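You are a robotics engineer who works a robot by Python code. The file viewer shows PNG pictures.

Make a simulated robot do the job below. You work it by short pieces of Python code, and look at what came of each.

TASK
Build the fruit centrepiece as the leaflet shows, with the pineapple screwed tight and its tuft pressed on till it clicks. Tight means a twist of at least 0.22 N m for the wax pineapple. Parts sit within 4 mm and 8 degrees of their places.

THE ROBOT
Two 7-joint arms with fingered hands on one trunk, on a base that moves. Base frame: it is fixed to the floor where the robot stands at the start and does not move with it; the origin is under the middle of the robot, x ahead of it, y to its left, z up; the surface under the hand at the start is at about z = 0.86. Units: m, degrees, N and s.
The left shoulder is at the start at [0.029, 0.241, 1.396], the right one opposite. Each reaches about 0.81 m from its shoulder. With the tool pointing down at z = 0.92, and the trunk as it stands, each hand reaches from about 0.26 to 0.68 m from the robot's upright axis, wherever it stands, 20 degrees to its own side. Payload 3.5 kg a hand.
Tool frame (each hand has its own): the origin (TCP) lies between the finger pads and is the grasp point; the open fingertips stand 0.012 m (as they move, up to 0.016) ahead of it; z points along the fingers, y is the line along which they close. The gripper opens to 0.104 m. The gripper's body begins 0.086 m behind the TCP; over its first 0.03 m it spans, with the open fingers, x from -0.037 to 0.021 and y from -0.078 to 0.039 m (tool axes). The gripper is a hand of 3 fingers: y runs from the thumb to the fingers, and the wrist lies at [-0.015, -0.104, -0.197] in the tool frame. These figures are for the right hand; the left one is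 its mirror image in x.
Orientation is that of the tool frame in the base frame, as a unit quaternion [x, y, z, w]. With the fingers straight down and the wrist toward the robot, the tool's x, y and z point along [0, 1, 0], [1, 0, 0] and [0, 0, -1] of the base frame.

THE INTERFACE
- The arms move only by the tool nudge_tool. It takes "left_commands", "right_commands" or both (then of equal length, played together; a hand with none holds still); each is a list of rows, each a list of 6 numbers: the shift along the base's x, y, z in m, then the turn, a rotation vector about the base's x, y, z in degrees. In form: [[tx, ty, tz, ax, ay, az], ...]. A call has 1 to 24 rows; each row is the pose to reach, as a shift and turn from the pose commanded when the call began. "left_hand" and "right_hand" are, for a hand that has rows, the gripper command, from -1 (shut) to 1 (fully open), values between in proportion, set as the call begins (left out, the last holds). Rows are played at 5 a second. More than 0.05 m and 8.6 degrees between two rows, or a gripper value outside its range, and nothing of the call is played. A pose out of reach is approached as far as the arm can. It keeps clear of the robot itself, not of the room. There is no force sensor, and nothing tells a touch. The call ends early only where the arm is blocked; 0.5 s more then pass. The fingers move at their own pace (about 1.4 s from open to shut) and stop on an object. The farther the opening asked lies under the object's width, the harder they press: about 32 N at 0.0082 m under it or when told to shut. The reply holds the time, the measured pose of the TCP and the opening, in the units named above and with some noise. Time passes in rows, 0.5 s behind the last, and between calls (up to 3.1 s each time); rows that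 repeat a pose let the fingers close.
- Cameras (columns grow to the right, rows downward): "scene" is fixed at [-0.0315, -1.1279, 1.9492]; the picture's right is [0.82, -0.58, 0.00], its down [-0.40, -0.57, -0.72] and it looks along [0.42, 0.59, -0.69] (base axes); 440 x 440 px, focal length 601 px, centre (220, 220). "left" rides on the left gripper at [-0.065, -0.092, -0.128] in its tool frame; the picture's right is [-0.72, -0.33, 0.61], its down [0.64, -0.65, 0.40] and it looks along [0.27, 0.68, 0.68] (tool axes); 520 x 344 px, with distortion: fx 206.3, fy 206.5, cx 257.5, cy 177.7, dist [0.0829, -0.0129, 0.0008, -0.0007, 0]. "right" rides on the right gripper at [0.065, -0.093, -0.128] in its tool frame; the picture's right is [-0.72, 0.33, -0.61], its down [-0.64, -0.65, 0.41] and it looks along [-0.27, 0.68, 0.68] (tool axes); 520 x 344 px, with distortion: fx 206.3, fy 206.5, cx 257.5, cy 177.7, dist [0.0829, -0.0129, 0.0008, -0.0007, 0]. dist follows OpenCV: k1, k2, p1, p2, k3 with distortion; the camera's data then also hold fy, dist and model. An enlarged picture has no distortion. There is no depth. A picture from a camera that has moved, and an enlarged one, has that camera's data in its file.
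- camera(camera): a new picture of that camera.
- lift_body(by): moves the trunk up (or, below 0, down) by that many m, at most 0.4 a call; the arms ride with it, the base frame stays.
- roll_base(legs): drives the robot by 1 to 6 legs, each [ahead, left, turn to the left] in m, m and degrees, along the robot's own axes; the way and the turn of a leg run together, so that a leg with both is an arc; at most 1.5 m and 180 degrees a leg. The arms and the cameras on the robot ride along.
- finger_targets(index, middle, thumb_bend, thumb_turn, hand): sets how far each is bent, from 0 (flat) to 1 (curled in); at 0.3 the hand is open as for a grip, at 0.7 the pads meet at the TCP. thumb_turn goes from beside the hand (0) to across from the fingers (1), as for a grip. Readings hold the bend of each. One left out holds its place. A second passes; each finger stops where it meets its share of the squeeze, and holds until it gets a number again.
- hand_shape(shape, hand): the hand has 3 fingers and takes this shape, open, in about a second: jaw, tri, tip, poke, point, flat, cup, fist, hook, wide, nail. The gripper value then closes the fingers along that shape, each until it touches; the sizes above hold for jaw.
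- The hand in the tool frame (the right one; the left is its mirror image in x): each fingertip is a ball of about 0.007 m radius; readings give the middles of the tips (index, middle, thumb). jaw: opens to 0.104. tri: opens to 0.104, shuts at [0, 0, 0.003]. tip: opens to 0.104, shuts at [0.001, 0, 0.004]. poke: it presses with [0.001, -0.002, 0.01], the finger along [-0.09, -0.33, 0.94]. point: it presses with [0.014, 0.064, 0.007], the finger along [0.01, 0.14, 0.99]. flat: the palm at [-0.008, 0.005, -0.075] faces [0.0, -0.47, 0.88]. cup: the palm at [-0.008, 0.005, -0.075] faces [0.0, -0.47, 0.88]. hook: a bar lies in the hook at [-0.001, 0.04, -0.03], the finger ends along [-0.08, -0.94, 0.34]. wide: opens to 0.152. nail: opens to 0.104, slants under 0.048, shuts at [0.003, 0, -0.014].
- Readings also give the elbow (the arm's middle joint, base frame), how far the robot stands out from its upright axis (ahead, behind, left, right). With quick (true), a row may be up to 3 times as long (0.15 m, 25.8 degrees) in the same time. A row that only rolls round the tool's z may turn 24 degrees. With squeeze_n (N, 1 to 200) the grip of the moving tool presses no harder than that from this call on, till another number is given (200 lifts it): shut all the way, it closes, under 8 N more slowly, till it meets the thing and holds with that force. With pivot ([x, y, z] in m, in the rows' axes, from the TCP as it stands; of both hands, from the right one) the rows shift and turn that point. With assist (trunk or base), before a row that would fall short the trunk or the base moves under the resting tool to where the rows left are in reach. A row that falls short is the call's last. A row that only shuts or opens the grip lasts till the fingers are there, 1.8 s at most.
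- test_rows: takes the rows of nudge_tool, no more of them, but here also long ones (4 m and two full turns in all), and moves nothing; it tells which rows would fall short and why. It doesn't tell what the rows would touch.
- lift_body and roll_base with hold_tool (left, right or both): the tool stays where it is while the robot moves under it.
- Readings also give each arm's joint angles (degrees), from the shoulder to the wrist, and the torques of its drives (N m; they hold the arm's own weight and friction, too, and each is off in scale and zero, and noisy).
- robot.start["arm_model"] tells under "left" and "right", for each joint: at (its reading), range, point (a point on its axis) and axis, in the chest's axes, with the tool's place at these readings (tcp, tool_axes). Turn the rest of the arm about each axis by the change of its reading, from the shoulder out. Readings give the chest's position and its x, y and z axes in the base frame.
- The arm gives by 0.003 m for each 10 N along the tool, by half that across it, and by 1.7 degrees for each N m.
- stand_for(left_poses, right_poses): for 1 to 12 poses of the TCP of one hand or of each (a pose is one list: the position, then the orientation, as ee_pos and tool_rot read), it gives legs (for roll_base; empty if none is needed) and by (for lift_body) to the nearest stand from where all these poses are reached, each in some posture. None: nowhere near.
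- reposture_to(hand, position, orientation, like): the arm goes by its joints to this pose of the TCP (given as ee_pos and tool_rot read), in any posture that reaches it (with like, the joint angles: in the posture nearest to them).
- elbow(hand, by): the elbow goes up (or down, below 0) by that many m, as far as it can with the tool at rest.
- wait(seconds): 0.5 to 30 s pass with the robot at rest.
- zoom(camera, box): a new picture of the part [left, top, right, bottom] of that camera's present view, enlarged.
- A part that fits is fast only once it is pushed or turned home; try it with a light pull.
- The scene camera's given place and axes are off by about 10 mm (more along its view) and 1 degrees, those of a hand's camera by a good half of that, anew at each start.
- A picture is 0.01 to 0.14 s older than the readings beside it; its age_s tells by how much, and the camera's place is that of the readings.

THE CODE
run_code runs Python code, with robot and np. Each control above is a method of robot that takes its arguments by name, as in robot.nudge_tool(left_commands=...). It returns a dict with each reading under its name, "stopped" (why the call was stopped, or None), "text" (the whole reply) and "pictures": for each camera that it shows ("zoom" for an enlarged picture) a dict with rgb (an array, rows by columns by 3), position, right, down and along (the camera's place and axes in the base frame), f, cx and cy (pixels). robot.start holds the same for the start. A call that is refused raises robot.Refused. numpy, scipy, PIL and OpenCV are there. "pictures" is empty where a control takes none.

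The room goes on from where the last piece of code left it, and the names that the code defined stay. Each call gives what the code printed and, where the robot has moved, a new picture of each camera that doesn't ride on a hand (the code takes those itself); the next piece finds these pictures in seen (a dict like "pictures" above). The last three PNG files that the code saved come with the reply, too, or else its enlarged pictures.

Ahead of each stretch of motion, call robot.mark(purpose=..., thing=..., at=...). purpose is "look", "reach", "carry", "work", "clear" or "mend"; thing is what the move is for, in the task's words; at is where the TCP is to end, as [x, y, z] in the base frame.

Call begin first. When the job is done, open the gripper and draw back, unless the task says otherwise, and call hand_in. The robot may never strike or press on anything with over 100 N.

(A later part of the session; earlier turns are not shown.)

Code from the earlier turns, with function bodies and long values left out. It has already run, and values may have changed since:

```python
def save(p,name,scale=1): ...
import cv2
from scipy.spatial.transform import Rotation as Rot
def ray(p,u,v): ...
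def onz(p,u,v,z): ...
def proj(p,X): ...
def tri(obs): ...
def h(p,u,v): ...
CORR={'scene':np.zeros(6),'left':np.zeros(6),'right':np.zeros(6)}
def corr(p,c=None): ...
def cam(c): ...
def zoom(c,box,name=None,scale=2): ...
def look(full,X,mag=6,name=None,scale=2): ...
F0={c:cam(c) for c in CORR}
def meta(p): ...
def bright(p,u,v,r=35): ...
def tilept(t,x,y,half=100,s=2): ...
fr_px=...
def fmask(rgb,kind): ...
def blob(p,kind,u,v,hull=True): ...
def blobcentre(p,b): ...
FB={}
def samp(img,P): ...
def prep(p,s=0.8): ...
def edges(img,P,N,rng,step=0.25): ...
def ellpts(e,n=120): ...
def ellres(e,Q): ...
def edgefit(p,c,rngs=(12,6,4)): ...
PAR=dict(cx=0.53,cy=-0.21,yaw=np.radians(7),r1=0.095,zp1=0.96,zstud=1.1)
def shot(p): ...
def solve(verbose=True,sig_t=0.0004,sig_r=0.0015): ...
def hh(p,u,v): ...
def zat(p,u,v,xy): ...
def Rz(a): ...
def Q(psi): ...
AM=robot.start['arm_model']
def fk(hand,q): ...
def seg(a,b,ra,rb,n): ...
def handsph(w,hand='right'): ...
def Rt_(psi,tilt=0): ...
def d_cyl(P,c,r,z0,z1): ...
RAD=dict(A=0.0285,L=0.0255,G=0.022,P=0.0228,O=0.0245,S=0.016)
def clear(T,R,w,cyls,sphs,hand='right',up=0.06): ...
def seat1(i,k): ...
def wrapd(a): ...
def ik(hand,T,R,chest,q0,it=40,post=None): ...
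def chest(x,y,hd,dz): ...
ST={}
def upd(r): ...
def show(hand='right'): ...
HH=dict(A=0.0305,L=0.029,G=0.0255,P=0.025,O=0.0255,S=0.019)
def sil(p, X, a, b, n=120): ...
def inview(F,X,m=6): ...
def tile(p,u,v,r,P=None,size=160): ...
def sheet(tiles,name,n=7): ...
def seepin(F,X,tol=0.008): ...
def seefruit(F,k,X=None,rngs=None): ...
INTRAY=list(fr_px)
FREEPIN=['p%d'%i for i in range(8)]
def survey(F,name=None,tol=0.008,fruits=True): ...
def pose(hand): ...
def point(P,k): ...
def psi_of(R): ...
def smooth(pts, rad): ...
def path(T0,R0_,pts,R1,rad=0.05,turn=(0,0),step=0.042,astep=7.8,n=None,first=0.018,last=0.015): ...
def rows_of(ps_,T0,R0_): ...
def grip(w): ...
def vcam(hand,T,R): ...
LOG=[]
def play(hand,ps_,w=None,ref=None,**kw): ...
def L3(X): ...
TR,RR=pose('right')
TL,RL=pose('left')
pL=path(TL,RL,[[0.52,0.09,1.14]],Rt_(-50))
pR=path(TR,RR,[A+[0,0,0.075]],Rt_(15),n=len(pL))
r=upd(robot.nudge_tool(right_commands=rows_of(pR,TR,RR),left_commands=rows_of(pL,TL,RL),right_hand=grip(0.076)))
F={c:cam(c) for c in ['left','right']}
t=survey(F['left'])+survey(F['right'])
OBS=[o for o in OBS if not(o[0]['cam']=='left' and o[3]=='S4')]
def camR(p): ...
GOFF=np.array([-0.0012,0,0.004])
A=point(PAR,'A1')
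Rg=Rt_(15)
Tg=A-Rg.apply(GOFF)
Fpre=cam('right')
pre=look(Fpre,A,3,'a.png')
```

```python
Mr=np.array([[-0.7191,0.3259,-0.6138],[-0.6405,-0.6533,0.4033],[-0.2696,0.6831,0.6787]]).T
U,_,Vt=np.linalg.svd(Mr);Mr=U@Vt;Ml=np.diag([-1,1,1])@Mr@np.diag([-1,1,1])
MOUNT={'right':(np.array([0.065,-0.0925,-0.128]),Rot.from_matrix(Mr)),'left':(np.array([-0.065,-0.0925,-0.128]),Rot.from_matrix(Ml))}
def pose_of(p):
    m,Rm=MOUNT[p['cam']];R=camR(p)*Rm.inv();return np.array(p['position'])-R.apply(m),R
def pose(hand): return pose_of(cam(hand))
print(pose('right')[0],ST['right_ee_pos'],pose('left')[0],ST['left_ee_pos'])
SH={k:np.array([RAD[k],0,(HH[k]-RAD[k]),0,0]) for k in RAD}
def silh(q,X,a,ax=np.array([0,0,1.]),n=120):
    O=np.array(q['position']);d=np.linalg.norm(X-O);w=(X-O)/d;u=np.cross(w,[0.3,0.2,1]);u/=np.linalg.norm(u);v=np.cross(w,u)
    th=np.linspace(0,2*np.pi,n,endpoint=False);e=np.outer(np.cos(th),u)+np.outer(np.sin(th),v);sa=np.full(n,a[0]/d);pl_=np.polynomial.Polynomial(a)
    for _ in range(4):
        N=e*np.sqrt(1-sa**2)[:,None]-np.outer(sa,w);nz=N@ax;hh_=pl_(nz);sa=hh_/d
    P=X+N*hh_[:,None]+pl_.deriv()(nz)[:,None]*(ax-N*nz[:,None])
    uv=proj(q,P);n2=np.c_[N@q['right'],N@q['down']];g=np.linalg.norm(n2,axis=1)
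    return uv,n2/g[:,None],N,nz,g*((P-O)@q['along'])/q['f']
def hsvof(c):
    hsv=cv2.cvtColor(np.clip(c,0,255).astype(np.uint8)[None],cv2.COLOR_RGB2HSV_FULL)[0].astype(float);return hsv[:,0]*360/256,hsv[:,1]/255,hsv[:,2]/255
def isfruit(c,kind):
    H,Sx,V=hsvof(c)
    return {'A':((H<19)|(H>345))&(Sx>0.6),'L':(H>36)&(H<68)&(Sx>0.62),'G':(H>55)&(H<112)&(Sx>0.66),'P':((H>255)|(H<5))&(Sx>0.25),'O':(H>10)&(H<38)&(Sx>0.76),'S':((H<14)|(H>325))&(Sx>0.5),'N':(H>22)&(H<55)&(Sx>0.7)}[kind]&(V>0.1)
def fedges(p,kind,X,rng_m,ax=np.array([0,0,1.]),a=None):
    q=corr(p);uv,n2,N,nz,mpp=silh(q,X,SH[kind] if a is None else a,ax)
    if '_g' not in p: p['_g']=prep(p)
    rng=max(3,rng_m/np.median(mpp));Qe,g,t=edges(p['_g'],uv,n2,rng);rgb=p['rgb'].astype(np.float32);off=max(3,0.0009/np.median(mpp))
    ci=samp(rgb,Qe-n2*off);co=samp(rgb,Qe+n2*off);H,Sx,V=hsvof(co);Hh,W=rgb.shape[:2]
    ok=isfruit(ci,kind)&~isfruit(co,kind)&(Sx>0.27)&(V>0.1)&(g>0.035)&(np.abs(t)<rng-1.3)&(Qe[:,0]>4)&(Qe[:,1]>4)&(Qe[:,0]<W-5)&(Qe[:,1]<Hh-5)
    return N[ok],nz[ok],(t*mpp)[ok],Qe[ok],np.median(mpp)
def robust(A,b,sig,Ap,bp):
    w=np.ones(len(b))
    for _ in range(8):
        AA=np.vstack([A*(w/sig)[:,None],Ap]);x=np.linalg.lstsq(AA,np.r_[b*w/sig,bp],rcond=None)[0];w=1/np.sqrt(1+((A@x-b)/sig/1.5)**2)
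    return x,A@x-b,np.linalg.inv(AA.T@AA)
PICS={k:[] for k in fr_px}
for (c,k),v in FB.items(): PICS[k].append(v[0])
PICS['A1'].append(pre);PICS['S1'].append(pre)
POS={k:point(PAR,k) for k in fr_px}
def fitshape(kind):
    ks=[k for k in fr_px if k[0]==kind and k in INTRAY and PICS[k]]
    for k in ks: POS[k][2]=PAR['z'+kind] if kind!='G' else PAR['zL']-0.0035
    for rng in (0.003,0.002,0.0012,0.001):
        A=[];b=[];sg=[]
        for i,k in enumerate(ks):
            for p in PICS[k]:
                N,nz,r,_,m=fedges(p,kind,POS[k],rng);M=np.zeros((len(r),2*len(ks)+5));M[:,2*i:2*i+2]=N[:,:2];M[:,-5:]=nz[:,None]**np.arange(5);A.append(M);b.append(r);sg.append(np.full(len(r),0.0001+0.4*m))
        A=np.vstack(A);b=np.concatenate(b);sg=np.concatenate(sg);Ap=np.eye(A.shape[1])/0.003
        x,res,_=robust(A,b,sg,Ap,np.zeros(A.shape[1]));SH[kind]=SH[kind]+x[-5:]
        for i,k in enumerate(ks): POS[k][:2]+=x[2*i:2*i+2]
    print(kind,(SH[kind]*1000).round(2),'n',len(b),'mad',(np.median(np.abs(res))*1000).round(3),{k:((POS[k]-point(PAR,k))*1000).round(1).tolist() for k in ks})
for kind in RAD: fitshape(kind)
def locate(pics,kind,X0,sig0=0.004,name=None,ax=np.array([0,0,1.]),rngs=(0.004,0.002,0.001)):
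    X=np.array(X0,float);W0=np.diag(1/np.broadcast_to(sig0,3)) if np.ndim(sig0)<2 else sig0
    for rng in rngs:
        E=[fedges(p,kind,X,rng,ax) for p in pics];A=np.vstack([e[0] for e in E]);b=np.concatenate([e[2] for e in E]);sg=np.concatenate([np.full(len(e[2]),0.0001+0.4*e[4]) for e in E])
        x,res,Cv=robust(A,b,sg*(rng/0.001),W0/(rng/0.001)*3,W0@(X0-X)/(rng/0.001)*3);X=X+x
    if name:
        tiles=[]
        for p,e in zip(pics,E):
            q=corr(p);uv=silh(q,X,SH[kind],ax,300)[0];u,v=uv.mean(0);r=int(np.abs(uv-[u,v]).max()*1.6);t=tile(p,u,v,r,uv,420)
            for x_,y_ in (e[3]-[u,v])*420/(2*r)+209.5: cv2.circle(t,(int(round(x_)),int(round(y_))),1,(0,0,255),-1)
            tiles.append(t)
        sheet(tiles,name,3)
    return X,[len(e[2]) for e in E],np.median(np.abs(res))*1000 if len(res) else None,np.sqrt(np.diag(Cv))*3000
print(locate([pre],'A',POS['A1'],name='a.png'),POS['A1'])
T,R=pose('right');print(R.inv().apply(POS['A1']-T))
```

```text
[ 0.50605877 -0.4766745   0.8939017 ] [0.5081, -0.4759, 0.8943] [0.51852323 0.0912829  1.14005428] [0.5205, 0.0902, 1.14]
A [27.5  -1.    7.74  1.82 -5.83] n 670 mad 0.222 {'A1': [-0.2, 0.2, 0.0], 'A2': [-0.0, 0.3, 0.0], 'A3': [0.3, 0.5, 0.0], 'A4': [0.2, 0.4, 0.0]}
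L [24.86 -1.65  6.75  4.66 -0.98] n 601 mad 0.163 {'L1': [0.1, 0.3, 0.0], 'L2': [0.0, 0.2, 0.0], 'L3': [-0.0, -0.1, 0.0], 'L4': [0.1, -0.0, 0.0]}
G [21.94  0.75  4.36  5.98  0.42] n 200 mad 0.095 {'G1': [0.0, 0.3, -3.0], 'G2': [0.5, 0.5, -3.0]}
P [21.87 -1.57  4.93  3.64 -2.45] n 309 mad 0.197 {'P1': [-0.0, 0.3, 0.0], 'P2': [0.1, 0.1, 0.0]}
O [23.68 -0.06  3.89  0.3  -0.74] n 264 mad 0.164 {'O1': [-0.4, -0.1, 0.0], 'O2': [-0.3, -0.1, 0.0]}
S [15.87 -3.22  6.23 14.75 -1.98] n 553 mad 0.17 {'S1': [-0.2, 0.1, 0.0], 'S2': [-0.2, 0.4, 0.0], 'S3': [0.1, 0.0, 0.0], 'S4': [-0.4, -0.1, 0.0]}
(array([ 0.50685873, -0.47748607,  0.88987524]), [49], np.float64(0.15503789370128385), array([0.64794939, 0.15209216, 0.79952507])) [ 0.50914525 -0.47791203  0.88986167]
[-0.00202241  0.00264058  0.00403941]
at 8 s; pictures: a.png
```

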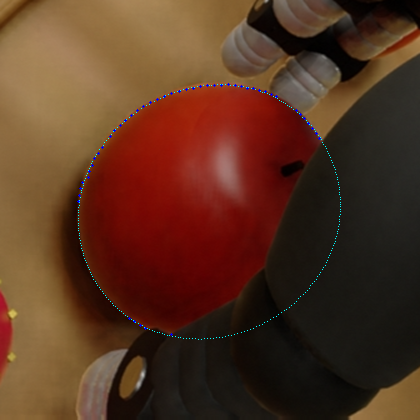

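```python
SHOT={}
def corr(p,c=None):
    c=CORR[p['cam']]+SHOT.get(shot(p),0) if c is None else c
    R=camR(p).as_matrix()
    q=dict(p);q['position']=np.array(p['position'])+R@c[:3];R2=R@Rot.from_rotvec(c[3:]).as_matrix()
    q['right'],q['down'],q['along']=R2.T
    return q
def resolve(v=True): SHOT.update(solve(v,0.0009,0.002))
print(cam('right')['position'],Fpre['position'],cam('left')['position'])
survey(Fpre,'b.png')
X,_,_,_=locate([pre],'A',POS['A1']);u,v=proj(corr(pre),X)[0];OBS.append((meta(pre),u,v,'A1',2))
resolve()
for k,v in SHOT.items(): print(k[0],np.round(k[1:],3),(v[:3]*1000).round(1),np.degrees(v[3:]).round(2))
POS={k:point(PAR,k) for k in fr_px}
for kind in RAD: fitshape(kind)
def truepose(p):
    q=corr(p,SHOT.get(shot(p),np.zeros(6)));return pose_of(q)
def inhand(p,X):
    T,R=truepose(p);return R.inv().apply(X-T)
print('true',truepose(Fpre)[0],'target',Tg,'in hand',inhand(pre,locate([pre],'A',POS['A1'])[0]))
CMD={'right':((truepose(Fpre)[0]+Tg)/2,Rg),'left':(np.array([0.5195,0.091,1.1395]),Rt_(-50))}
def play(hand,ps_,w=None,gain=0.25,**kw):
    T,R=CMD[hand];a={hand+'_commands':rows_of(ps_,T,R)}
    if w is not None: a[hand+'_hand']=grip(w)
    r=upd(robot.nudge_tool(**a,**kw));Tg,Rg=ps_[-1];LOG.append(dict(ST))
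    T1,R1=np.array(ST[hand+'_ee_pos']),Rot.from_quat(ST[hand+'_tool_rot']);T2,R2=pose(hand)
    e=(T1+T2)/2-Tg;er=((R1*Rg.inv()).as_rotvec()+(R2*Rg.inv()).as_rotvec())/2
    if r['stopped']: gain=1
    CMD[hand]=(Tg+gain*e,Rot.from_rotvec(gain*er)*Rg)
    print('%s n=%d t=%.1f err'%(hand,len(ps_),ST['t']),((T1-Tg)*1000).round(1),((T2-Tg)*1000).round(1),'deg',np.degrees(er).round(2),'w',ST[hand+'_grip_width'],'elb',np.round(ST[hand+'_elbow'],2),'q',np.round(ST[hand+'_joint angles']).astype(int),r['stopped'] or '')
    if r['stopped']: print(r['text'])
    return r
r=play('right',[CMD['right']],w=0,squeeze_n=20,gain=0.15);print(ST['right_fingertips'],ST['right_bend'])
Fp=cam('right');post=look(Fp,POS['A1'],3)
res=locate([post],'A',POS['A1'],name='a.png');print(res,inhand(post,res[0]))
```

```text
[ 0.3995 -0.4389  1.0219] [ 0.3995 -0.4389  1.0219] [0.4087 0.1202 1.2676]
right ['S1']
cost 22.649984440029286 n 106
scene [ 0.5  7.9 20.3] [-0.49 -0.13 -0.64] sd [2.2 2.3 3.1]
left [-5.6  1.5 10.9] [-0.16  0.27  0.49] sd [0.9 0.8 1.3]
right [ 6.8 -4.4 -6.6] [-0.76 -0.06  0.99] sd [0.8 0.9 1.4]
{'cx': (0.5457, 0.0009), 'cy': (-0.2024, 0.0006), 'yaw': (0.132, 0.0022), 'r1': (0.1017, 0.0002), 'zp1': (0.929, 0.0011), 'zstud': (1.0942, 0.001), 'zA': (0.8896, 0.0014), 'zL': (0.8897, 0.0014), 'zG': (0.889, 0.6942), 'zP': (0.884, 0.0018), 'zO': (0.8828, 0.0017), 'zS': (0.8777, 0.0017)}
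worst mm [('right', 'O1', 1.0), ('left', 'fleft0', 0.8), ('scene', 'fscene0', 0.8), ('scene', 'S1', 0.6), ('right', 'S2', 0.6), ('right', 'fright0', 0.6)] median 0.12
left [ 0.374 -0.071  1.375] [-0.6  0.6  0.3] [-0.06 -0.03  0.03]
left [0.409 0.121 1.267] [-0.4 -0.2  0.1] [ 0.02 -0.02  0.02]
left [ 0.478 -0.227  1.286] [ 0.1 -0.   0.4] [-0.   -0.01 -0.02]
left [ 0.478 -0.225  1.375] [ 0.7 -0.3 -0.6] [0.02 0.09 0.01]
right [ 0.293 -0.35   1.354] [ 0.8 -0.1 -0.4] [ 0.02 -0.01  0.03]
right [ 0.4   -0.439  1.022] [ 0.8 -0.4  0.2] [ 0.02  0.04 -0.01]
right [ 0.403 -0.439  1.094] [-0.4  0.1 -0.6] [-0.03 -0.05  0.02]
right [ 0.437 -0.515  1.355] [-0.3  0.2  0.4] [-0.05  0.03  0.01]
right [ 0.438 -0.516  1.266] [-0.5  0.1  0.3] [-0.01 -0.01  0.  ]
A [27.52 -0.48  8.62  1.89 -8.55] n 691 mad 0.176 {'A1': [-0.3, 0.0, 0.0], 'A2': [-0.1, 0.1, 0.0], 'A3': [-0.1, 0.1, 0.0], 'A4': [-0.1, 0.2, 0.0]}
L [24.85 -1.27  7.11  5.19 -2.2 ] n 590 mad 0.133 {'L1': [-0.2, -0.0, 0.0], 'L2': [-0.1, -0.1, 0.0], 'L3': [-0.2, -0.2, 0.0], 'L4': [-0.2, -0.2, 0.0]}
G [21.95  0.98  4.46  6.21  0.07] n 200 mad 0.101 {'G1': [-0.2, 0.1, -2.8], 'G2': [0.2, 0.3, -2.8]}
P [21.81 -0.93  5.09  3.87 -2.66] n 307 mad 0.184 {'P1': [-0.3, 0.0, 0.0], 'P2': [-0.3, -0.2, 0.0]}
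O [23.59 -0.03  5.55 -2.16  0.39] n 314 mad 0.178 {'O1': [-0.3, -0.2, 0.0], 'O2': [-0.4, -0.2, 0.0]}
S [15.95 -2.39  6.   12.23 -1.85] n 583 mad 0.168 {'S1': [0.0, 0.2, 0.0], 'S2': [0.0, 0.4, 0.0], 'S3': [-0.0, -0.2, 0.0], 'S4': [-0.4, -0.3, 0.0]}
true [ 0.50685669 -0.47681381  0.89451912] target [ 0.50899445 -0.47691827  0.89386167] in hand [-0.00140492  0.00070554  0.00421485]
right n=1 t=9.3 err [0.4 1.4 0.1] [-1.6  0.6 -0.2] deg [ 0.23 -0.06  0.18] w 0.0498 elb [ 0.41 -0.63  1.35] q [-67 134   5 123 -15 -43 139] 
[[0.0061, 0.0302, 0.0039], [-0.0113, 0.0307, 0.0043], [-0.0001, -0.0359, 0.0029]] [0.52, 0.51, 0.49, 1.0]
(array([ 0.5063299 , -0.47834161,  0.88944745]), [31], np.float64(0.10084313696961444), array([1.24751734, 0.18895909, 1.46450594])) [-0.00198773 -0.00050839  0.00453044]
at 9 s; pictures: scene, b.png, a.png
```

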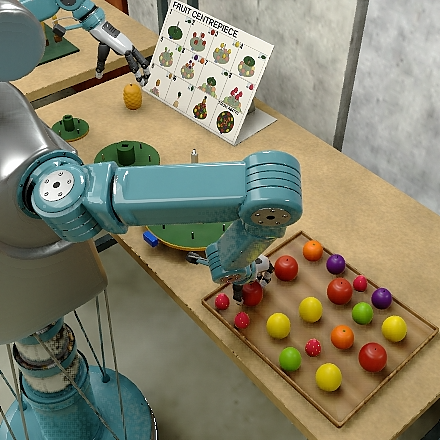

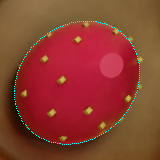

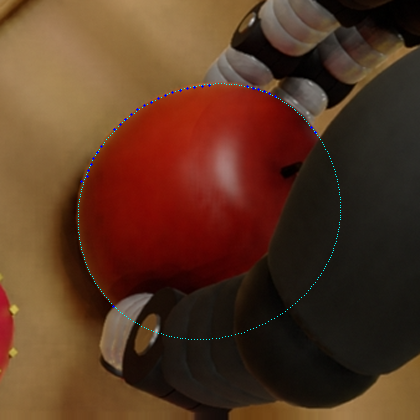

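```python
def ctr(): return np.array([PAR['cx'],PAR['cy']])
PLACED={}
CYL=[]
def obstacles():
    c=ctr();cy=[(c,0.0095,0.9,1.084),(c,0.004,0.9,1.095),(c,0.0295,0.9,0.975),(c,0.132,0.86,0.910)]+CYL
    sp=[(POS[k],RAD[k[0]]+0.002) for k in INTRAY]+[(X,RAD[k[0]]+0.002) for k,X in PLACED.values()]
    return cy,sp
def pathclear(ps_,w,hand='right',held=None,skip=None,pins=True):
    cy,sp=obstacles()
    if skip is not None: sp=[s for s in sp if np.linalg.norm(s[0]-skip)>0.01]
    if pins: cy=cy+[(point(PAR,k)[:2],0.003,point(PAR,k)[2]-0.02,point(PAR,k)[2]) for k in FREEPIN]
    A=handsph(w,hand)
    if held is not None: A=np.vstack([A,held])
    out=[];prev=CMD[hand]
    for T,R in ps_:
        m=1
        for f in (0.33,0.67,1):
            P=prev[0]*(1-f)+T*f+(Rot.from_rotvec((R*prev[1].inv()).as_rotvec()*f)*prev[1]).apply(A[:,:3])
            for c in cy: m=min(m,(d_cyl(P,*c)-A[:,3]).min())
            for c,r in sp: m=min(m,(np.linalg.norm(P-c,axis=1)-r-A[:,3]).min())
        out.append(int(m*1000));prev=(T,R)
    return out
def test(hand,ps_):
    t=robot.test_rows(**{hand+'_commands':rows_of(ps_,*CMD[hand])})['text'];ok=t.startswith('every row')
    if not ok: print(t)
    return ok
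INTRAY.remove('A1');HELD=np.array([-0.002,-0.0012,0.0044])
pin=point(PAR,'p0');Rg=Rt_(15);Tg=pin+[0,0,0.036]-Rg.apply(HELD);T0=CMD['right'][0]
ps_=path(*CMD['right'],[[T0[0],T0[1],0.995],[Tg[0],Tg[1],0.995],Tg],Rg,rad=0.05)
print(pathclear(ps_,0.056,held=np.r_[HELD,0.029]))
if test('right',ps_):
    robot.mark(purpose='carry',thing='apple',at=L3(Tg))
    play('right',ps_)
    FR=cam('right');FL=cam('left');save(FR,'right.png',2)
    X=Tg+Rg.apply(HELD);a=look(FR,X,3);b=look(FL,X-[0,0,0.015],6,'b.png');c=look(F0['scene'],X-[0,0,0.015],6,'c.png')
```

```text
[17, 26, 45, 67, 78, 59, 41, 35, 29, 21, 7]
right hand would fall short: row 8, 9, 10, 11 (row 8: joint 1, 2, 4 at its end (1 is at the shoulder); short by 0.039 m and 0.0 degrees; another posture of the arm reaches the last pose; with assist the robot looks for a place from which the rows are in reach)
right fingertips at the last pose, as now bent (base frame): [[0.475, -0.2, 0.966], [0.48, -0.216, 0.965], [0.413, -0.223, 0.966]]
at 9 s; pictures: scene
```

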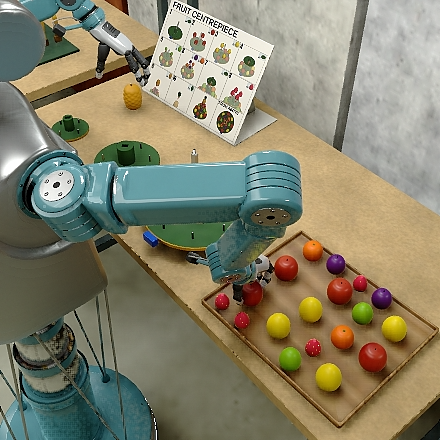

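```python
def chestnow(): return np.array(ST['chest position']),np.array(ST['chest axes']).T
def wfk(hand,q):
    cp,cR=chestnow();p,R,pts,_=fk(hand,q);return cp+cR@p,Rot.from_matrix(cR@R),cp+pts@cR.T
print(wfk('right',ST['right_joint angles'])[0],CMD['right'][0])
Ts=np.array([0.505,-0.478,1.03])
for qs in ([-45,110,10,130,30,-35,80],[-60,130,5,130,0,-40,120]):
  qs=ik('right',Ts,Rt_(15),chestnow(),qs,6)[0];print('start',qs.round())
  for Te in ([0.46,-0.38,1.04],[0.445,-0.216,1.04]):
    qe,e,m,el=ik('right',Te,Rt_(15),chestnow(),[20,40,-40,120,20,-70,40]);print(' end',qe.round(),e.round(4),el.round(2))
    for f in np.linspace(0,1,6):
        T,R,pts=wfk('right',qs*(1-f)+qe*f);print('    ',T.round(3),np.degrees((R*Rt_(15).inv()).as_rotvec()).round(),pts[3].round(2))
```

```text
[ 0.50867147 -0.47625952  0.894482  ] [ 0.50783115 -0.47672165  0.89418324]
start [-21. 106.  -3. 139.  37. -42.  75.]
 end [ 36.  66. -49. 144.  34. -86.  66.] 0.0608 [ 0.3  -0.69  1.2 ]
     [ 0.505 -0.478  1.03 ] [ 0. -0.  0.] [ 0.27 -0.72  1.37]
     [ 0.503 -0.497  1.027] [-1. -1. -7.] [ 0.25 -0.73  1.33]
     [ 0.499 -0.496  1.02 ] [ -1.  -0. -11.] [ 0.24 -0.74  1.29]
     [ 0.494 -0.477  1.014] [ -0.   1. -12.] [ 0.25 -0.73  1.25]
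     [ 0.492 -0.446  1.014] [ -1.   2. -11.] [ 0.27 -0.72  1.22]
     [ 0.489 -0.411  1.022] [-3.  2. -7.] [ 0.3  -0.69  1.2 ]
 end [  74.   27.  -90.  138.   35. -103.   96.] 0.0 [ 0.45 -0.52  1.21]
     [ 0.505 -0.478  1.03 ] [ 0. -0.  0.] [ 0.27 -0.72  1.37]
     [ 0.498 -0.486  1.008] [  7.   3. -17.] [ 0.24 -0.74  1.29]
     [ 0.49  -0.426  0.988] [ 14.   8. -23.] [ 0.26 -0.72  1.21]
     [ 0.478 -0.335  0.991] [ 16.  12. -19.] [ 0.32 -0.67  1.16]
     [ 0.459 -0.256  1.014] [ 12.  11. -10.] [ 0.39 -0.6   1.16]
     [ 0.445 -0.216  1.04 ] [-0. -0. -0.] [ 0.45 -0.52  1.21]
start [-27. 132. -10. 139.   9. -31. 118.]
 end [ 36.  66. -49. 144.  34. -86.  66.] 0.0608 [ 0.3  -0.69  1.2 ]
     [ 0.505 -0.478  1.03 ] [-0. -0. -0.] [ 0.33 -0.65  1.46]
     [ 0.524 -0.524  1.046] [ -1.  -8. -11.] [ 0.28 -0.7   1.43]
     [ 0.522 -0.542  1.042] [ -1.  -9. -19.] [ 0.25 -0.73  1.37]
     [ 0.514 -0.523  1.027] [ -1.  -7. -22.] [ 0.24 -0.74  1.31]
     [ 0.503 -0.474  1.017] [ -1.  -2. -18.] [ 0.26 -0.73  1.24]
     [ 0.489 -0.411  1.022] [-3.  2. -7.] [ 0.3  -0.69  1.2 ]
 end [  74.   27.  -90.  138.   35. -103.   96.] 0.0 [ 0.45 -0.52  1.21]
     [ 0.505 -0.478  1.03 ] [-0. -0. -0.] [ 0.33 -0.65  1.46]
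     [ 0.524 -0.541  1.035] [  6.  -8. -25.] [ 0.26 -0.72  1.39]
     [ 0.518 -0.511  1.   ] [ 15.  -4. -38.] [ 0.24 -0.74  1.29]
     [ 0.509 -0.401  0.983] [ 19.   4. -35.] [ 0.29 -0.7   1.2 ]
     [ 0.482 -0.282  1.005] [ 15.   8. -20.] [ 0.38 -0.62  1.17]
     [ 0.445 -0.216  1.04 ] [-0. -0. -0.] [ 0.45 -0.52  1.21]
at 9 s; pictures: none, as the robot has not moved
```

```python
robot.mark(purpose='carry',thing='apple',at=L3(Tg))
ps_=path(*CMD['right'],[[0.51,-0.475,1.025]],Rt_(15),last=0.03)
if test('right',ps_): play('right',ps_)
qs=np.array(ST['right_joint angles'])
for Te in ([0.475,-0.33,1.01],[0.46,-0.28,1.01],[0.445,-0.216,1.01],[0.445,-0.216,0.99]):
    qe,e,m,el=ik('right',Te,Rt_(15),chestnow(),[20,40,-40,120,20,-70,40]);print(' end',Te,qe.round(),e.round(4),el.round(2))
    pp_=[wfk('right',qs*(1-f)+qe*f)[:2] for f in np.linspace(0.1,1,10)]
    print('   clear',pathclear(pp_,0.056,held=np.r_[HELD,0.029]),'zmin',min(p[0][2] for p in pp_).round(3),'rot',max(np.degrees((p[1]*Rt_(15).inv()).magnitude()) for p in pp_).round())
```

```text
right n=5 t=10.8 err [-0.2 -1.7  1.2] [-2.3 -1.5  1.2] deg [ 0.22 -0.07  0.13] w 0.0438 elb [ 0.34 -0.64  1.46] q [-29 134  -9 138   5 -31 124] 
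 end [0.475, -0.33, 1.01] [ 41.  52. -60. 143.  25. -91.  67.] 0.0 [ 0.34 -0.64  1.15]
   clear [104, 98, 90, 79, 72, 72, 76, 75, 69, 60] zmin 0.992 rot 26.0
 end [0.46, -0.28, 1.01] [  48.   41.  -70.  142.   22. -100.   74.] 0.0 [ 0.38 -0.59  1.14]
   clear [101, 92, 80, 65, 60, 64, 61, 55, 43, 41] zmin 0.976 rot 31.0
 end [0.445, -0.216, 1.01] [  41.   23.  -66.  136.   12. -111.   67.] 0.0 [ 0.37 -0.51  1.08]
   clear [98, 84, 65, 45, 42, 43, 41, 17, 11, 26] zmin 0.948 rot 33.0
 end [0.445, -0.216, 0.99] [  26.   18.  -57.  134.    0. -108.   53.] 0.0 [ 0.31 -0.49  1.04]
   clear [95, 79, 58, 38, 32, 31, 25, 7, -1, 16] zmin 0.931 rot 28.0
at 11 s; pictures: scene
```

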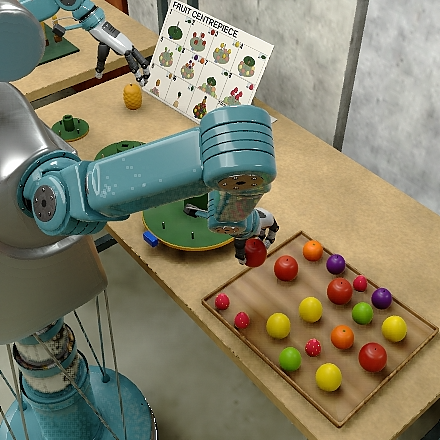

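```python
print(ST['right_fingertips'],ST['right_bend'])
FR=cam('right');FL=cam('left');T,R=CMD['right'];X=T+R.apply(HELD)
a=look(FR,X,3,'a.png');b=look(FL,X,6,'b.png');c=look(F0['scene'],X,6,'c.png')
```

```text
[[0.006, 0.0273, 0.0035], [-0.0114, 0.0289, 0.0041], [0.0004, -0.032, 0.0035]] [0.53, 0.53, 0.55, 1.0]
at 11 s; pictures: a.png, b.png, c.png
```

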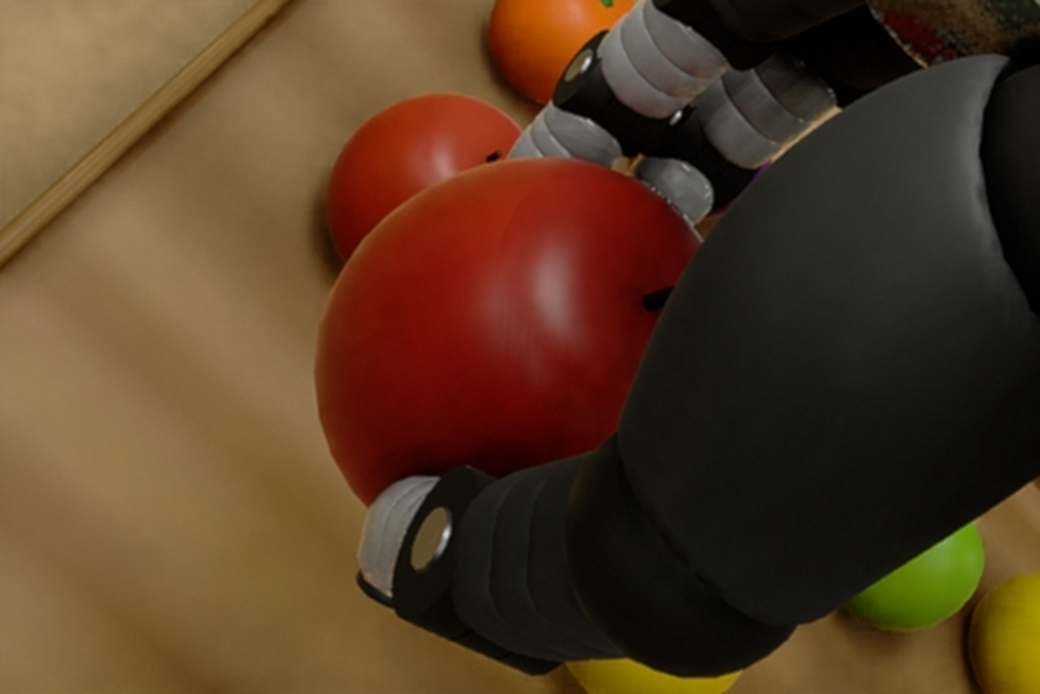

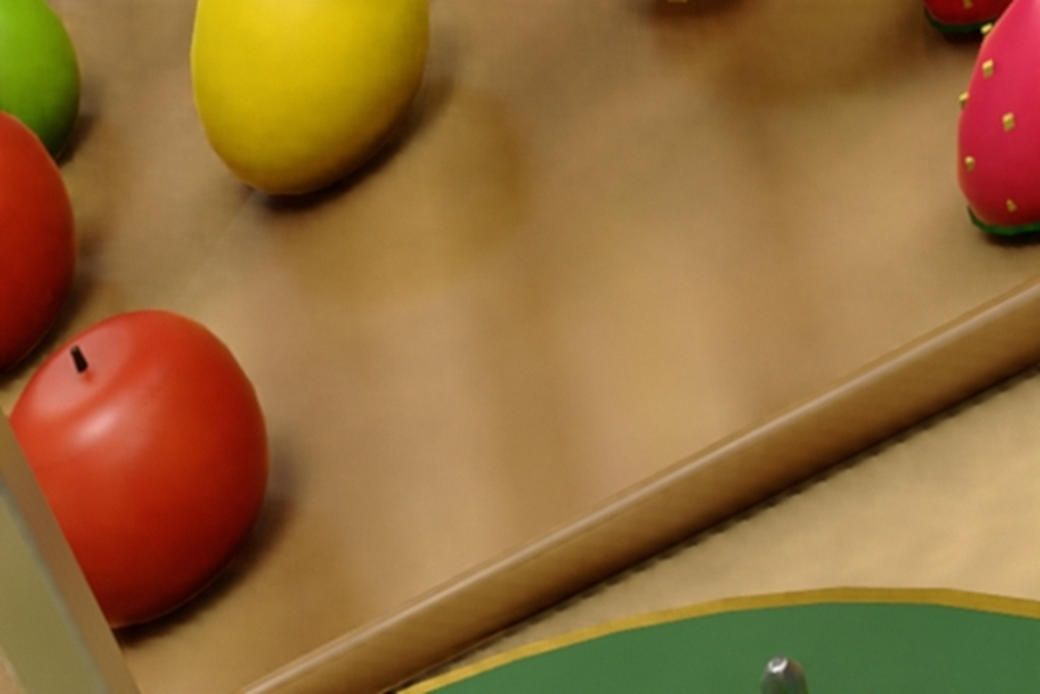

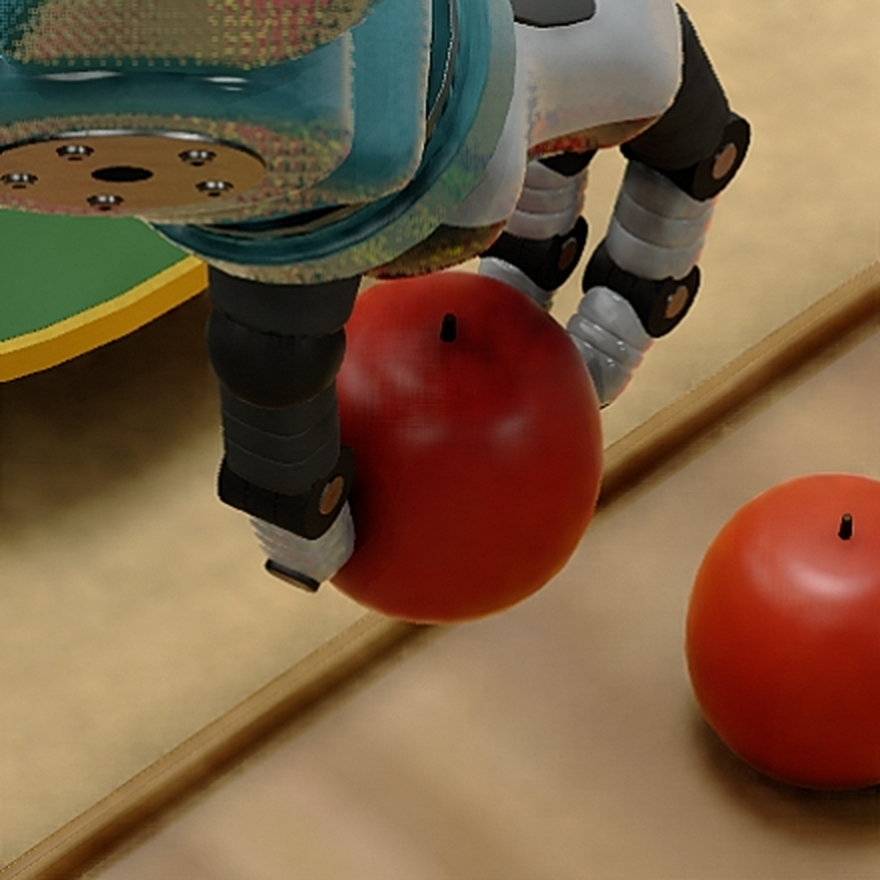

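```python
res=locate([a],'A',X);print(res,inhand(a,res[0]))
res=locate([a,c],'A',X,name='a.png');print(res,inhand(a,res[0]))
Te=[0.475,-0.33,1.01];qe=ik('right',Te,Rt_(15),chestnow(),[20,40,-40,120,20,-70,40])[0]
r=upd(robot.reposture_to(hand='right',position=Te,orientation=Q(15),like=L3(qe)));show()
CMD['right']=(np.array(Te),Rt_(15));print(pose('right')[0],ST['right_fingertips'])
ps_=path(*CMD['right'],[[Tg[0],Tg[1],1.0],Tg],Rg,rad=0.05,first=0.03)
print(pathclear(ps_,0.056,held=np.r_[HELD,0.029]))
if test('right',ps_) and not r['stopped']:
    play('right',ps_)
    FR=cam('right');FL=cam('left');save(FR,'right.png',2)
    X=Tg+Rg.apply(HELD);a=look(FR,X,3);b=look(FL,X-[0,0,0.015],6,'b.png');c=look(F0['scene'],X-[0,0,0.015],6,'c.png')
```

```text
(array([ 0.5086687 , -0.47887203,  1.02150249]), [24], np.float64(0.06420373339625438), array([0.83442507, 0.24839332, 1.26210062])) [-0.00258458  0.00033865  0.00473112]
(array([ 0.50827271, -0.47941947,  1.02050338]), [14, 52], np.float64(0.199110772018614), array([0.37586137, 0.29336334, 0.4759998 ])) [-0.00301231 -0.00018886  0.00572787]
Traceback (most recent call last):
  File "code30", line 5, in <module>
    r=upd(robot.reposture_to(hand='right',position=Te,orientation=Q(15),like=L3(qe)));show()
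          ~~~~~~~~~~~~~~~~~~^^^^^^^^^^^^^^^^^^^^^^^^^^^^^^^^^^^^^^^^^^^^^^^^^^^^^^^^
Refused: it found no way there; nothing moved
at 11 s; pictures: scene, a.png
```

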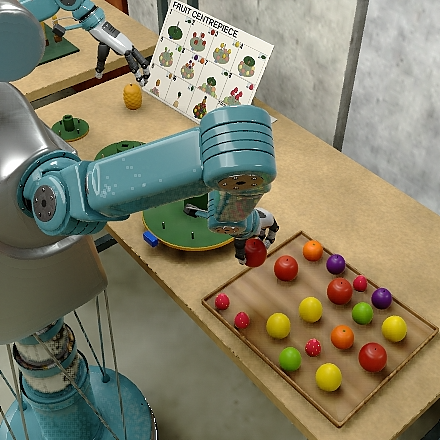

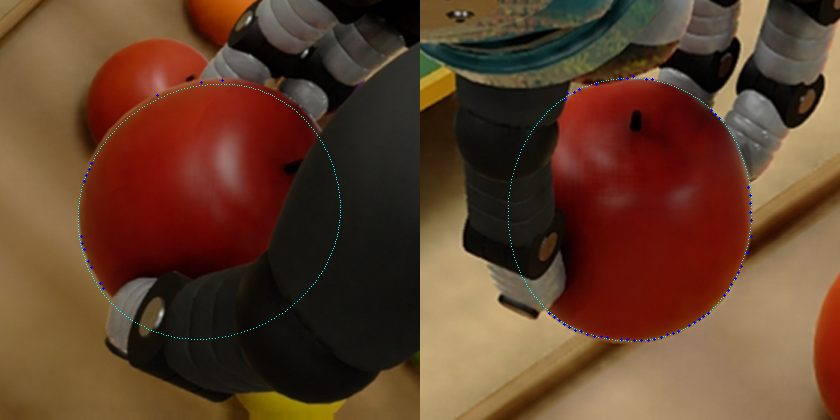

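```python
def nullpath(hand,q,n=60,stepd=4,sign=-1):
    q=np.array(q,float);T,R,pts=wfk(hand,q);out=[];prev=None
    for i in range(n):
        p,Rm,P,ax=fk(hand,q);J=np.vstack([np.cross(ax,p-P).T,ax.T]);v=np.linalg.svd(J)[2][-1]
        if prev is None:
            if (wfk(hand,q+v)[2][3][2]-wfk(hand,q)[2][3][2])*sign<0: v=-v
        elif v@prev<0: v=-v
        prev=v;q=q+v*stepd;rg=np.array(AM[hand]['range'])
        q=ik(hand,T,R,chestnow(),q,3)[0];out.append((q.copy(),wfk(hand,q)[2][3]))
    return out
for q,e in nullpath('right',qs,80)[::5]: print(q.round(),e.round(3))
```

```text
[-29. 133.  -9. 138.   7. -31. 121.] [ 0.336 -0.646  1.461]
[-27. 125.  -6. 138.  17. -33. 106.] [ 0.32  -0.672  1.439]
[-26. 117.  -4. 138.  27. -36.  92.] [ 0.302 -0.696  1.41 ]
[-25. 107.   0. 138.  35. -41.  78.] [ 0.282 -0.717  1.371]
[-29.  98.   8. 138.  40. -47.  66.] [ 0.263 -0.731  1.329]
[-40.  93.  22. 138.  42. -50.  61.] [ 0.255 -0.734  1.308]
[-54.  92.  37. 138.  42. -51.  60.] [ 0.252 -0.735  1.302]
[-66.  92.  49. 138.  43. -52.  59.] [ 0.251 -0.735  1.299]
[-66.  92.  50. 138.  43. -52.  59.] [ 0.251 -0.735  1.299]
[-66.  92.  50. 138.  43. -52.  59.] [ 0.251 -0.735  1.299]
[-66.  92.  50. 138.  43. -52.  59.] [ 0.251 -0.735  1.299]
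[-66.  92.  50. 138.  43. -52.  59.] [ 0.251 -0.735  1.299]
[-66.  92.  50. 138.  43. -52.  59.] [ 0.251 -0.735  1.299]
[-66.  92.  50. 138.  43. -52.  59.] [ 0.251 -0.735  1.299]
[-66.  92.  50. 138.  43. -52.  59.] [ 0.251 -0.735  1.299]
[-66.  92.  50. 138.  43. -52.  59.] [ 0.251 -0.735  1.299]
at 11 s; pictures: none, as the robot has not moved
```

```python
for Te in ([0.47,-0.29,0.995],[0.50,-0.35,1.0],[0.53,-0.39,1.02],[0.54,-0.43,1.02]):
    qe,e,m,el=ik('right',Te,Rt_(15),chestnow(),[10,40,-30,120,20,-70,40]);print(' end',Te,qe.round(),e.round(4),el.round(2))
    pp_=[wfk('right',qs*(1-f)+qe*f)[:2] for f in np.linspace(0.1,1,10)];cl=pathclear(pp_,0.056,held=np.r_[HELD,0.029])
    print('   clear',cl,'zmin',min(p[0][2] for p in pp_).round(3))
    if min(cl)<28: continue
    try:
        r=upd(robot.reposture_to(hand='right',position=Te,orientation=Q(15),like=L3(qe)));show();print(r['text'][:200])
        CMD['right']=(np.array(Te),Rt_(15));print(pose('right')[0],ST['right_fingertips']);break
    except robot.Refused as ex: print('   ',ex)
```

```text
end [0.47, -0.29, 0.995] [ 35.  40. -58. 140.  17. -98.  63.] 0.0 [ 0.34 -0.59  1.1 ]
   clear [101, 91, 79, 64, 55, 57, 55, 56, 38, 32] zmin 0.968
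    it found no way there; nothing moved
 end [0.5, -0.35, 1.0] [ 32.  53. -49. 139.  26. -86.  59.] 0.0 [ 0.32 -0.65  1.14]
   clear [105, 100, 93, 83, 74, 71, 74, 79, 73, 60] zmin 0.989
    it found no way there; nothing moved
 end [0.53, -0.39, 1.02] [ 33.  60. -42. 135.  36. -79.  53.] 0.0 [ 0.31 -0.68  1.17]
   clear [109, 109, 107, 102, 94, 89, 89, 84, 84, 91] zmin 1.013
{'t': 14.1, 'stopped': None, 'right_ee_pos': [0.5306, -0.3902, 1.0207], 'right_tool_rot': [0.608, 0.794, 0.001, 0.002], 'right_grip_width': 0.0435, 'right_elbow': [0.3092, -0.6777, 1.1688], 'right_joint angles': [32.1, 59.9, -41.2, 135.6, 35.6, -79.8, 52.9]}
t: 14.1
left_ee_pos: [0.5207, 0.0906, 1.1396]
left_tool_rot: [0.939, 0.345, 0.002, 0.001]
left_grip_width: 0.1036
left_shape: jaw
left_bend: [0.3, 0.3, 0.3, 0.97]
left_fingertips: [[-0.0064, 0.058, 0.
[ 0.52842233 -0.38997544  1.02023802] [[0.006, 0.0273, 0.0035], [-0.0126, 0.0292, 0.0043], [0.0004, -0.032, 0.0035]]
at 14 s; pictures: scene
```

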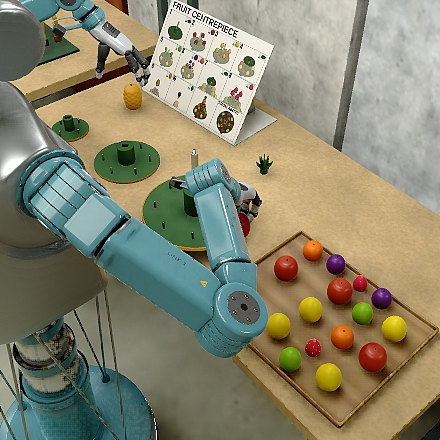

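```python
HELD=np.array([-0.0026,-0.0004,0.005])
pin=point(PAR,'p0');Rg=Rt_(15);Tg=pin+[0,0,0.036]-Rg.apply(HELD)
ps_=path(*CMD['right'],[[0.465,-0.31,1.0],[Tg[0],Tg[1]-0.01,0.99],Tg],Rg,rad=0.05,first=0.03)
print(pathclear(ps_,0.056,held=np.r_[HELD,0.029]))
if test('right',ps_):
    robot.mark(purpose='carry',thing='apple',at=L3(Tg))
    play('right',ps_)
    FR=cam('right');FL=cam('left');save(FR,'right.png',2)
    X=Tg+Rg.apply(HELD);a=look(FR,X,3);b=look(FL,X-[0,0,0.015],5,'b.png');c=look(F0['scene'],X-[0,0,0.015],6,'c.png')
    print(pose('left')[0],ST['left_ee_pos'])
```

```text
[80, 68, 46, 37, 30, 18, 7]
right n=7 t=16.0 err [-0.4 -0.7  0.4] [-2.7 -1.4 -0.7] deg [-0.02 -0.2  -0.06] w 0.0432 elb [ 0.34 -0.51  1.06] q [  34   23  -66  132    4 -104   64] 
[0.51894198 0.09136428 1.14096086] [0.5208, 0.0906, 1.1397]
at 16 s; pictures: scene, right.png, b.png, c.png
```

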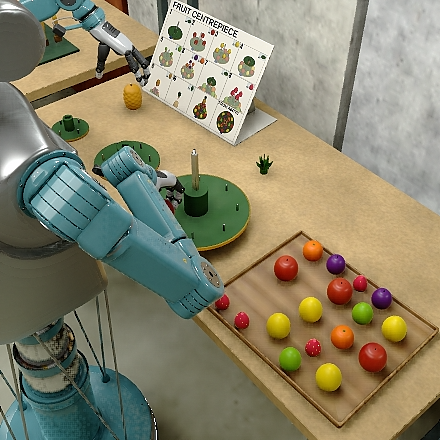

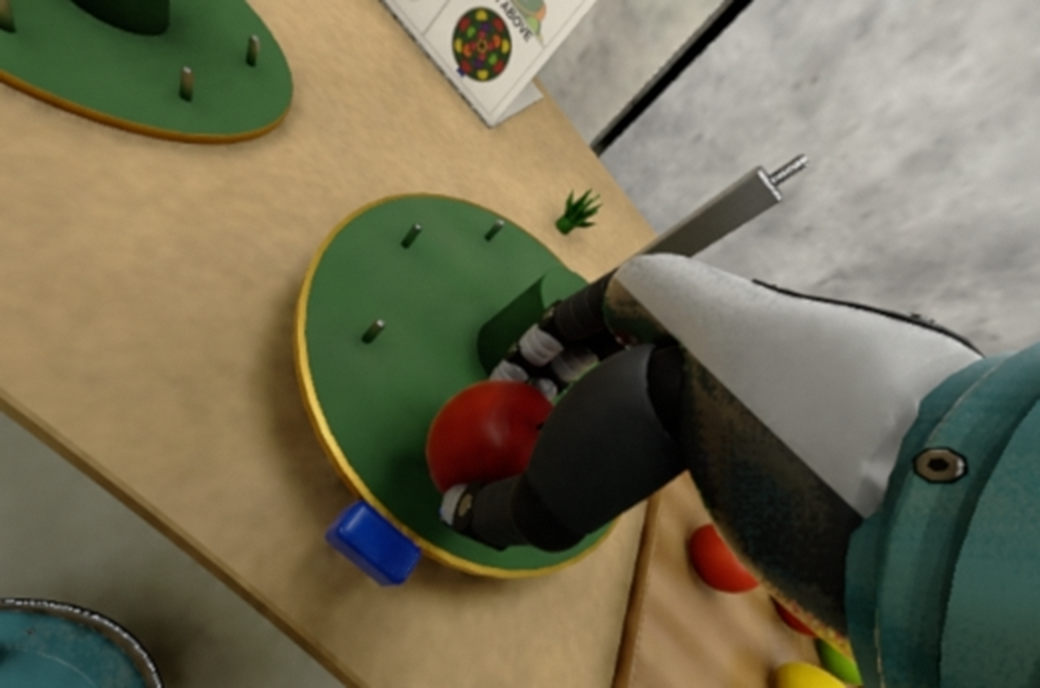

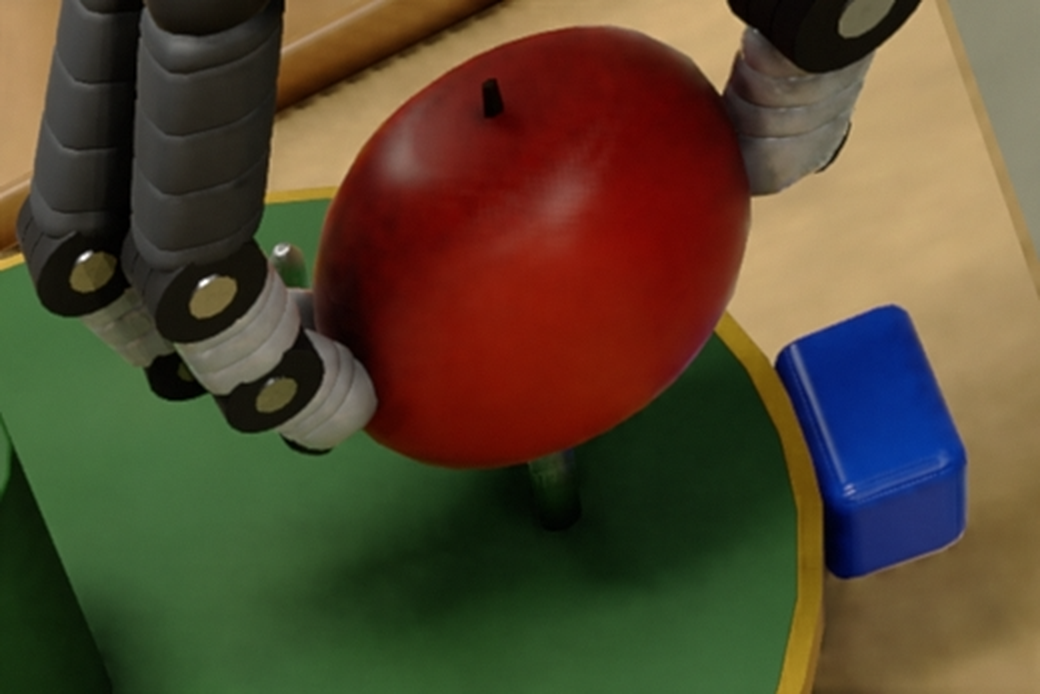

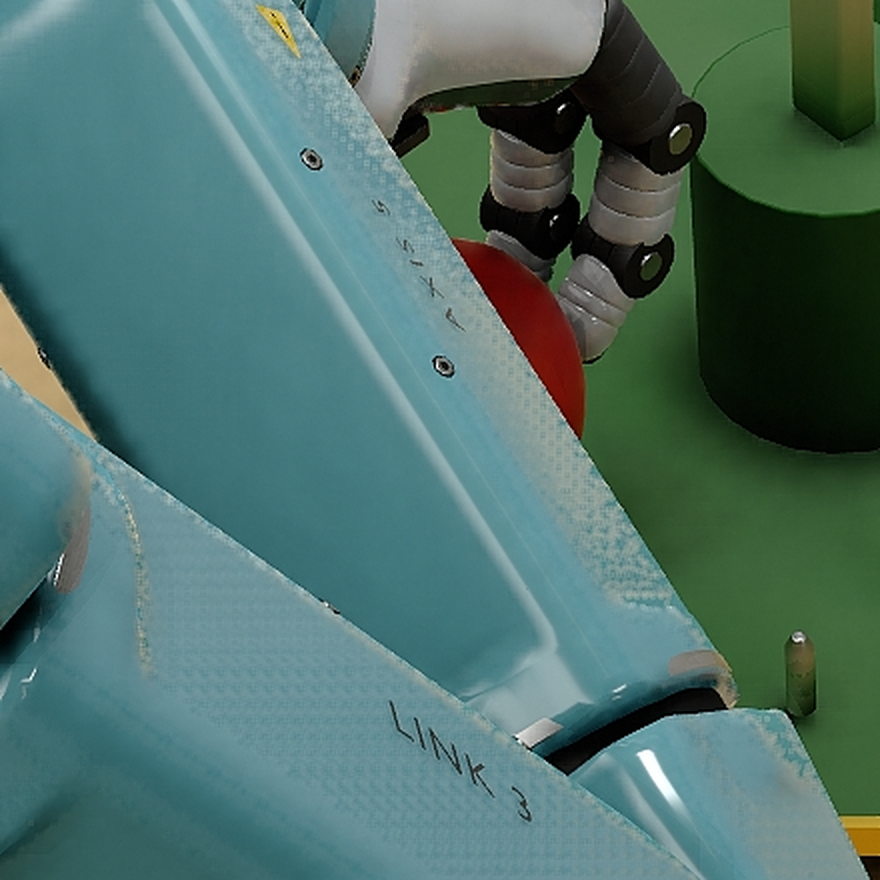

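```python
FREEPIN.remove('p0')
t=survey(FL,tol=0.005,fruits=False)+survey(FR,tol=0.005,fruits=False);sheet(t,'b.png');resolve()
print({k[0]:((SHOT[k][:3]*1000).round(1),np.degrees(SHOT[k][3:]).round(2)) for k in (shot(FL),shot(FR))})
pin=point(PAR,'p0')
for pics in ([a],[b],[a,b],[a,b,c]):
    res=locate(pics,'A',X,name='a.png');print(((res[0]-pin)*1000).round(1),res[1:],inhand(a,res[0]).round(4))
print(truepose(FR)[0],CMD['right'][0],ST['right_ee_pos'])
```

```text
left ['p2', 'p3', 'p4', 'p5', 'p6', 'p7']
right ['p5', 'p6', 'p7']
cost 24.297089543840215 n 115
scene [ 0.4  7.5 19.4] [-0.51 -0.13 -0.66] sd [2.2 2.2 2.9]
left [-5.5  1.5 11.1] [-0.21  0.28  0.49] sd [0.8 0.8 1.2]
right [ 7.  -4.4 -6.6] [-0.75 -0.06  0.96] sd [0.8 0.8 1.3]
{'cx': (0.5457, 0.0008), 'cy': (-0.2023, 0.0005), 'yaw': (0.1325, 0.002), 'r1': (0.1018, 0.0002), 'zp1': (0.9285, 0.001), 'zstud': (1.0939, 0.001), 'zA': (0.8893, 0.0013), 'zL': (0.8894, 0.0014), 'zG': (0.8888, 0.6945), 'zP': (0.8836, 0.0017), 'zO': (0.8823, 0.0016), 'zS': (0.8774, 0.0016)}
worst mm [('right', 'O1', 1.0), ('left', 'fleft0', 1.0), ('scene', 'fscene0', 0.8), ('right', 'S2', 0.7), ('right', 'fright0', 0.6), ('scene', 'S1', 0.6)] median 0.1
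{'left': (array([ 0.1, -0. ,  0.4]), array([-0.04,  0.02,  0.03])), 'right': (array([ 0.8, -0.3, -0.1]), array([0.03, 0.05, 0.02]))}
[-1.4 -2.  36.7] ([27], np.float64(0.04599198588895464), array([0.90462048, 0.22567779, 1.38307752])) [-0.003   0.0001  0.0048]
[-1.   0.8 38.8] ([97], np.float64(0.15825390985206192), array([0.12056   , 0.82154063, 0.7196391 ])) [-0.0004  0.0013  0.0027]
[-0.9 -2.  36.2] ([23, 101], np.float64(0.2735809460745477), array([0.10677418, 0.23454554, 0.2460354 ])) [-0.0031  0.0006  0.0053]
[-0.8 -2.  36.1] ([25, 99, 16], np.float64(0.2878601187278202), array([0.10256306, 0.18124094, 0.19765105])) [-0.0032  0.0007  0.0054]
[ 0.44241178 -0.21485047  0.97001552] [ 0.44419895 -0.21347015  0.96996308] [0.4442, -0.2139, 0.9704]
at 16 s; pictures: b.png, a.png
```

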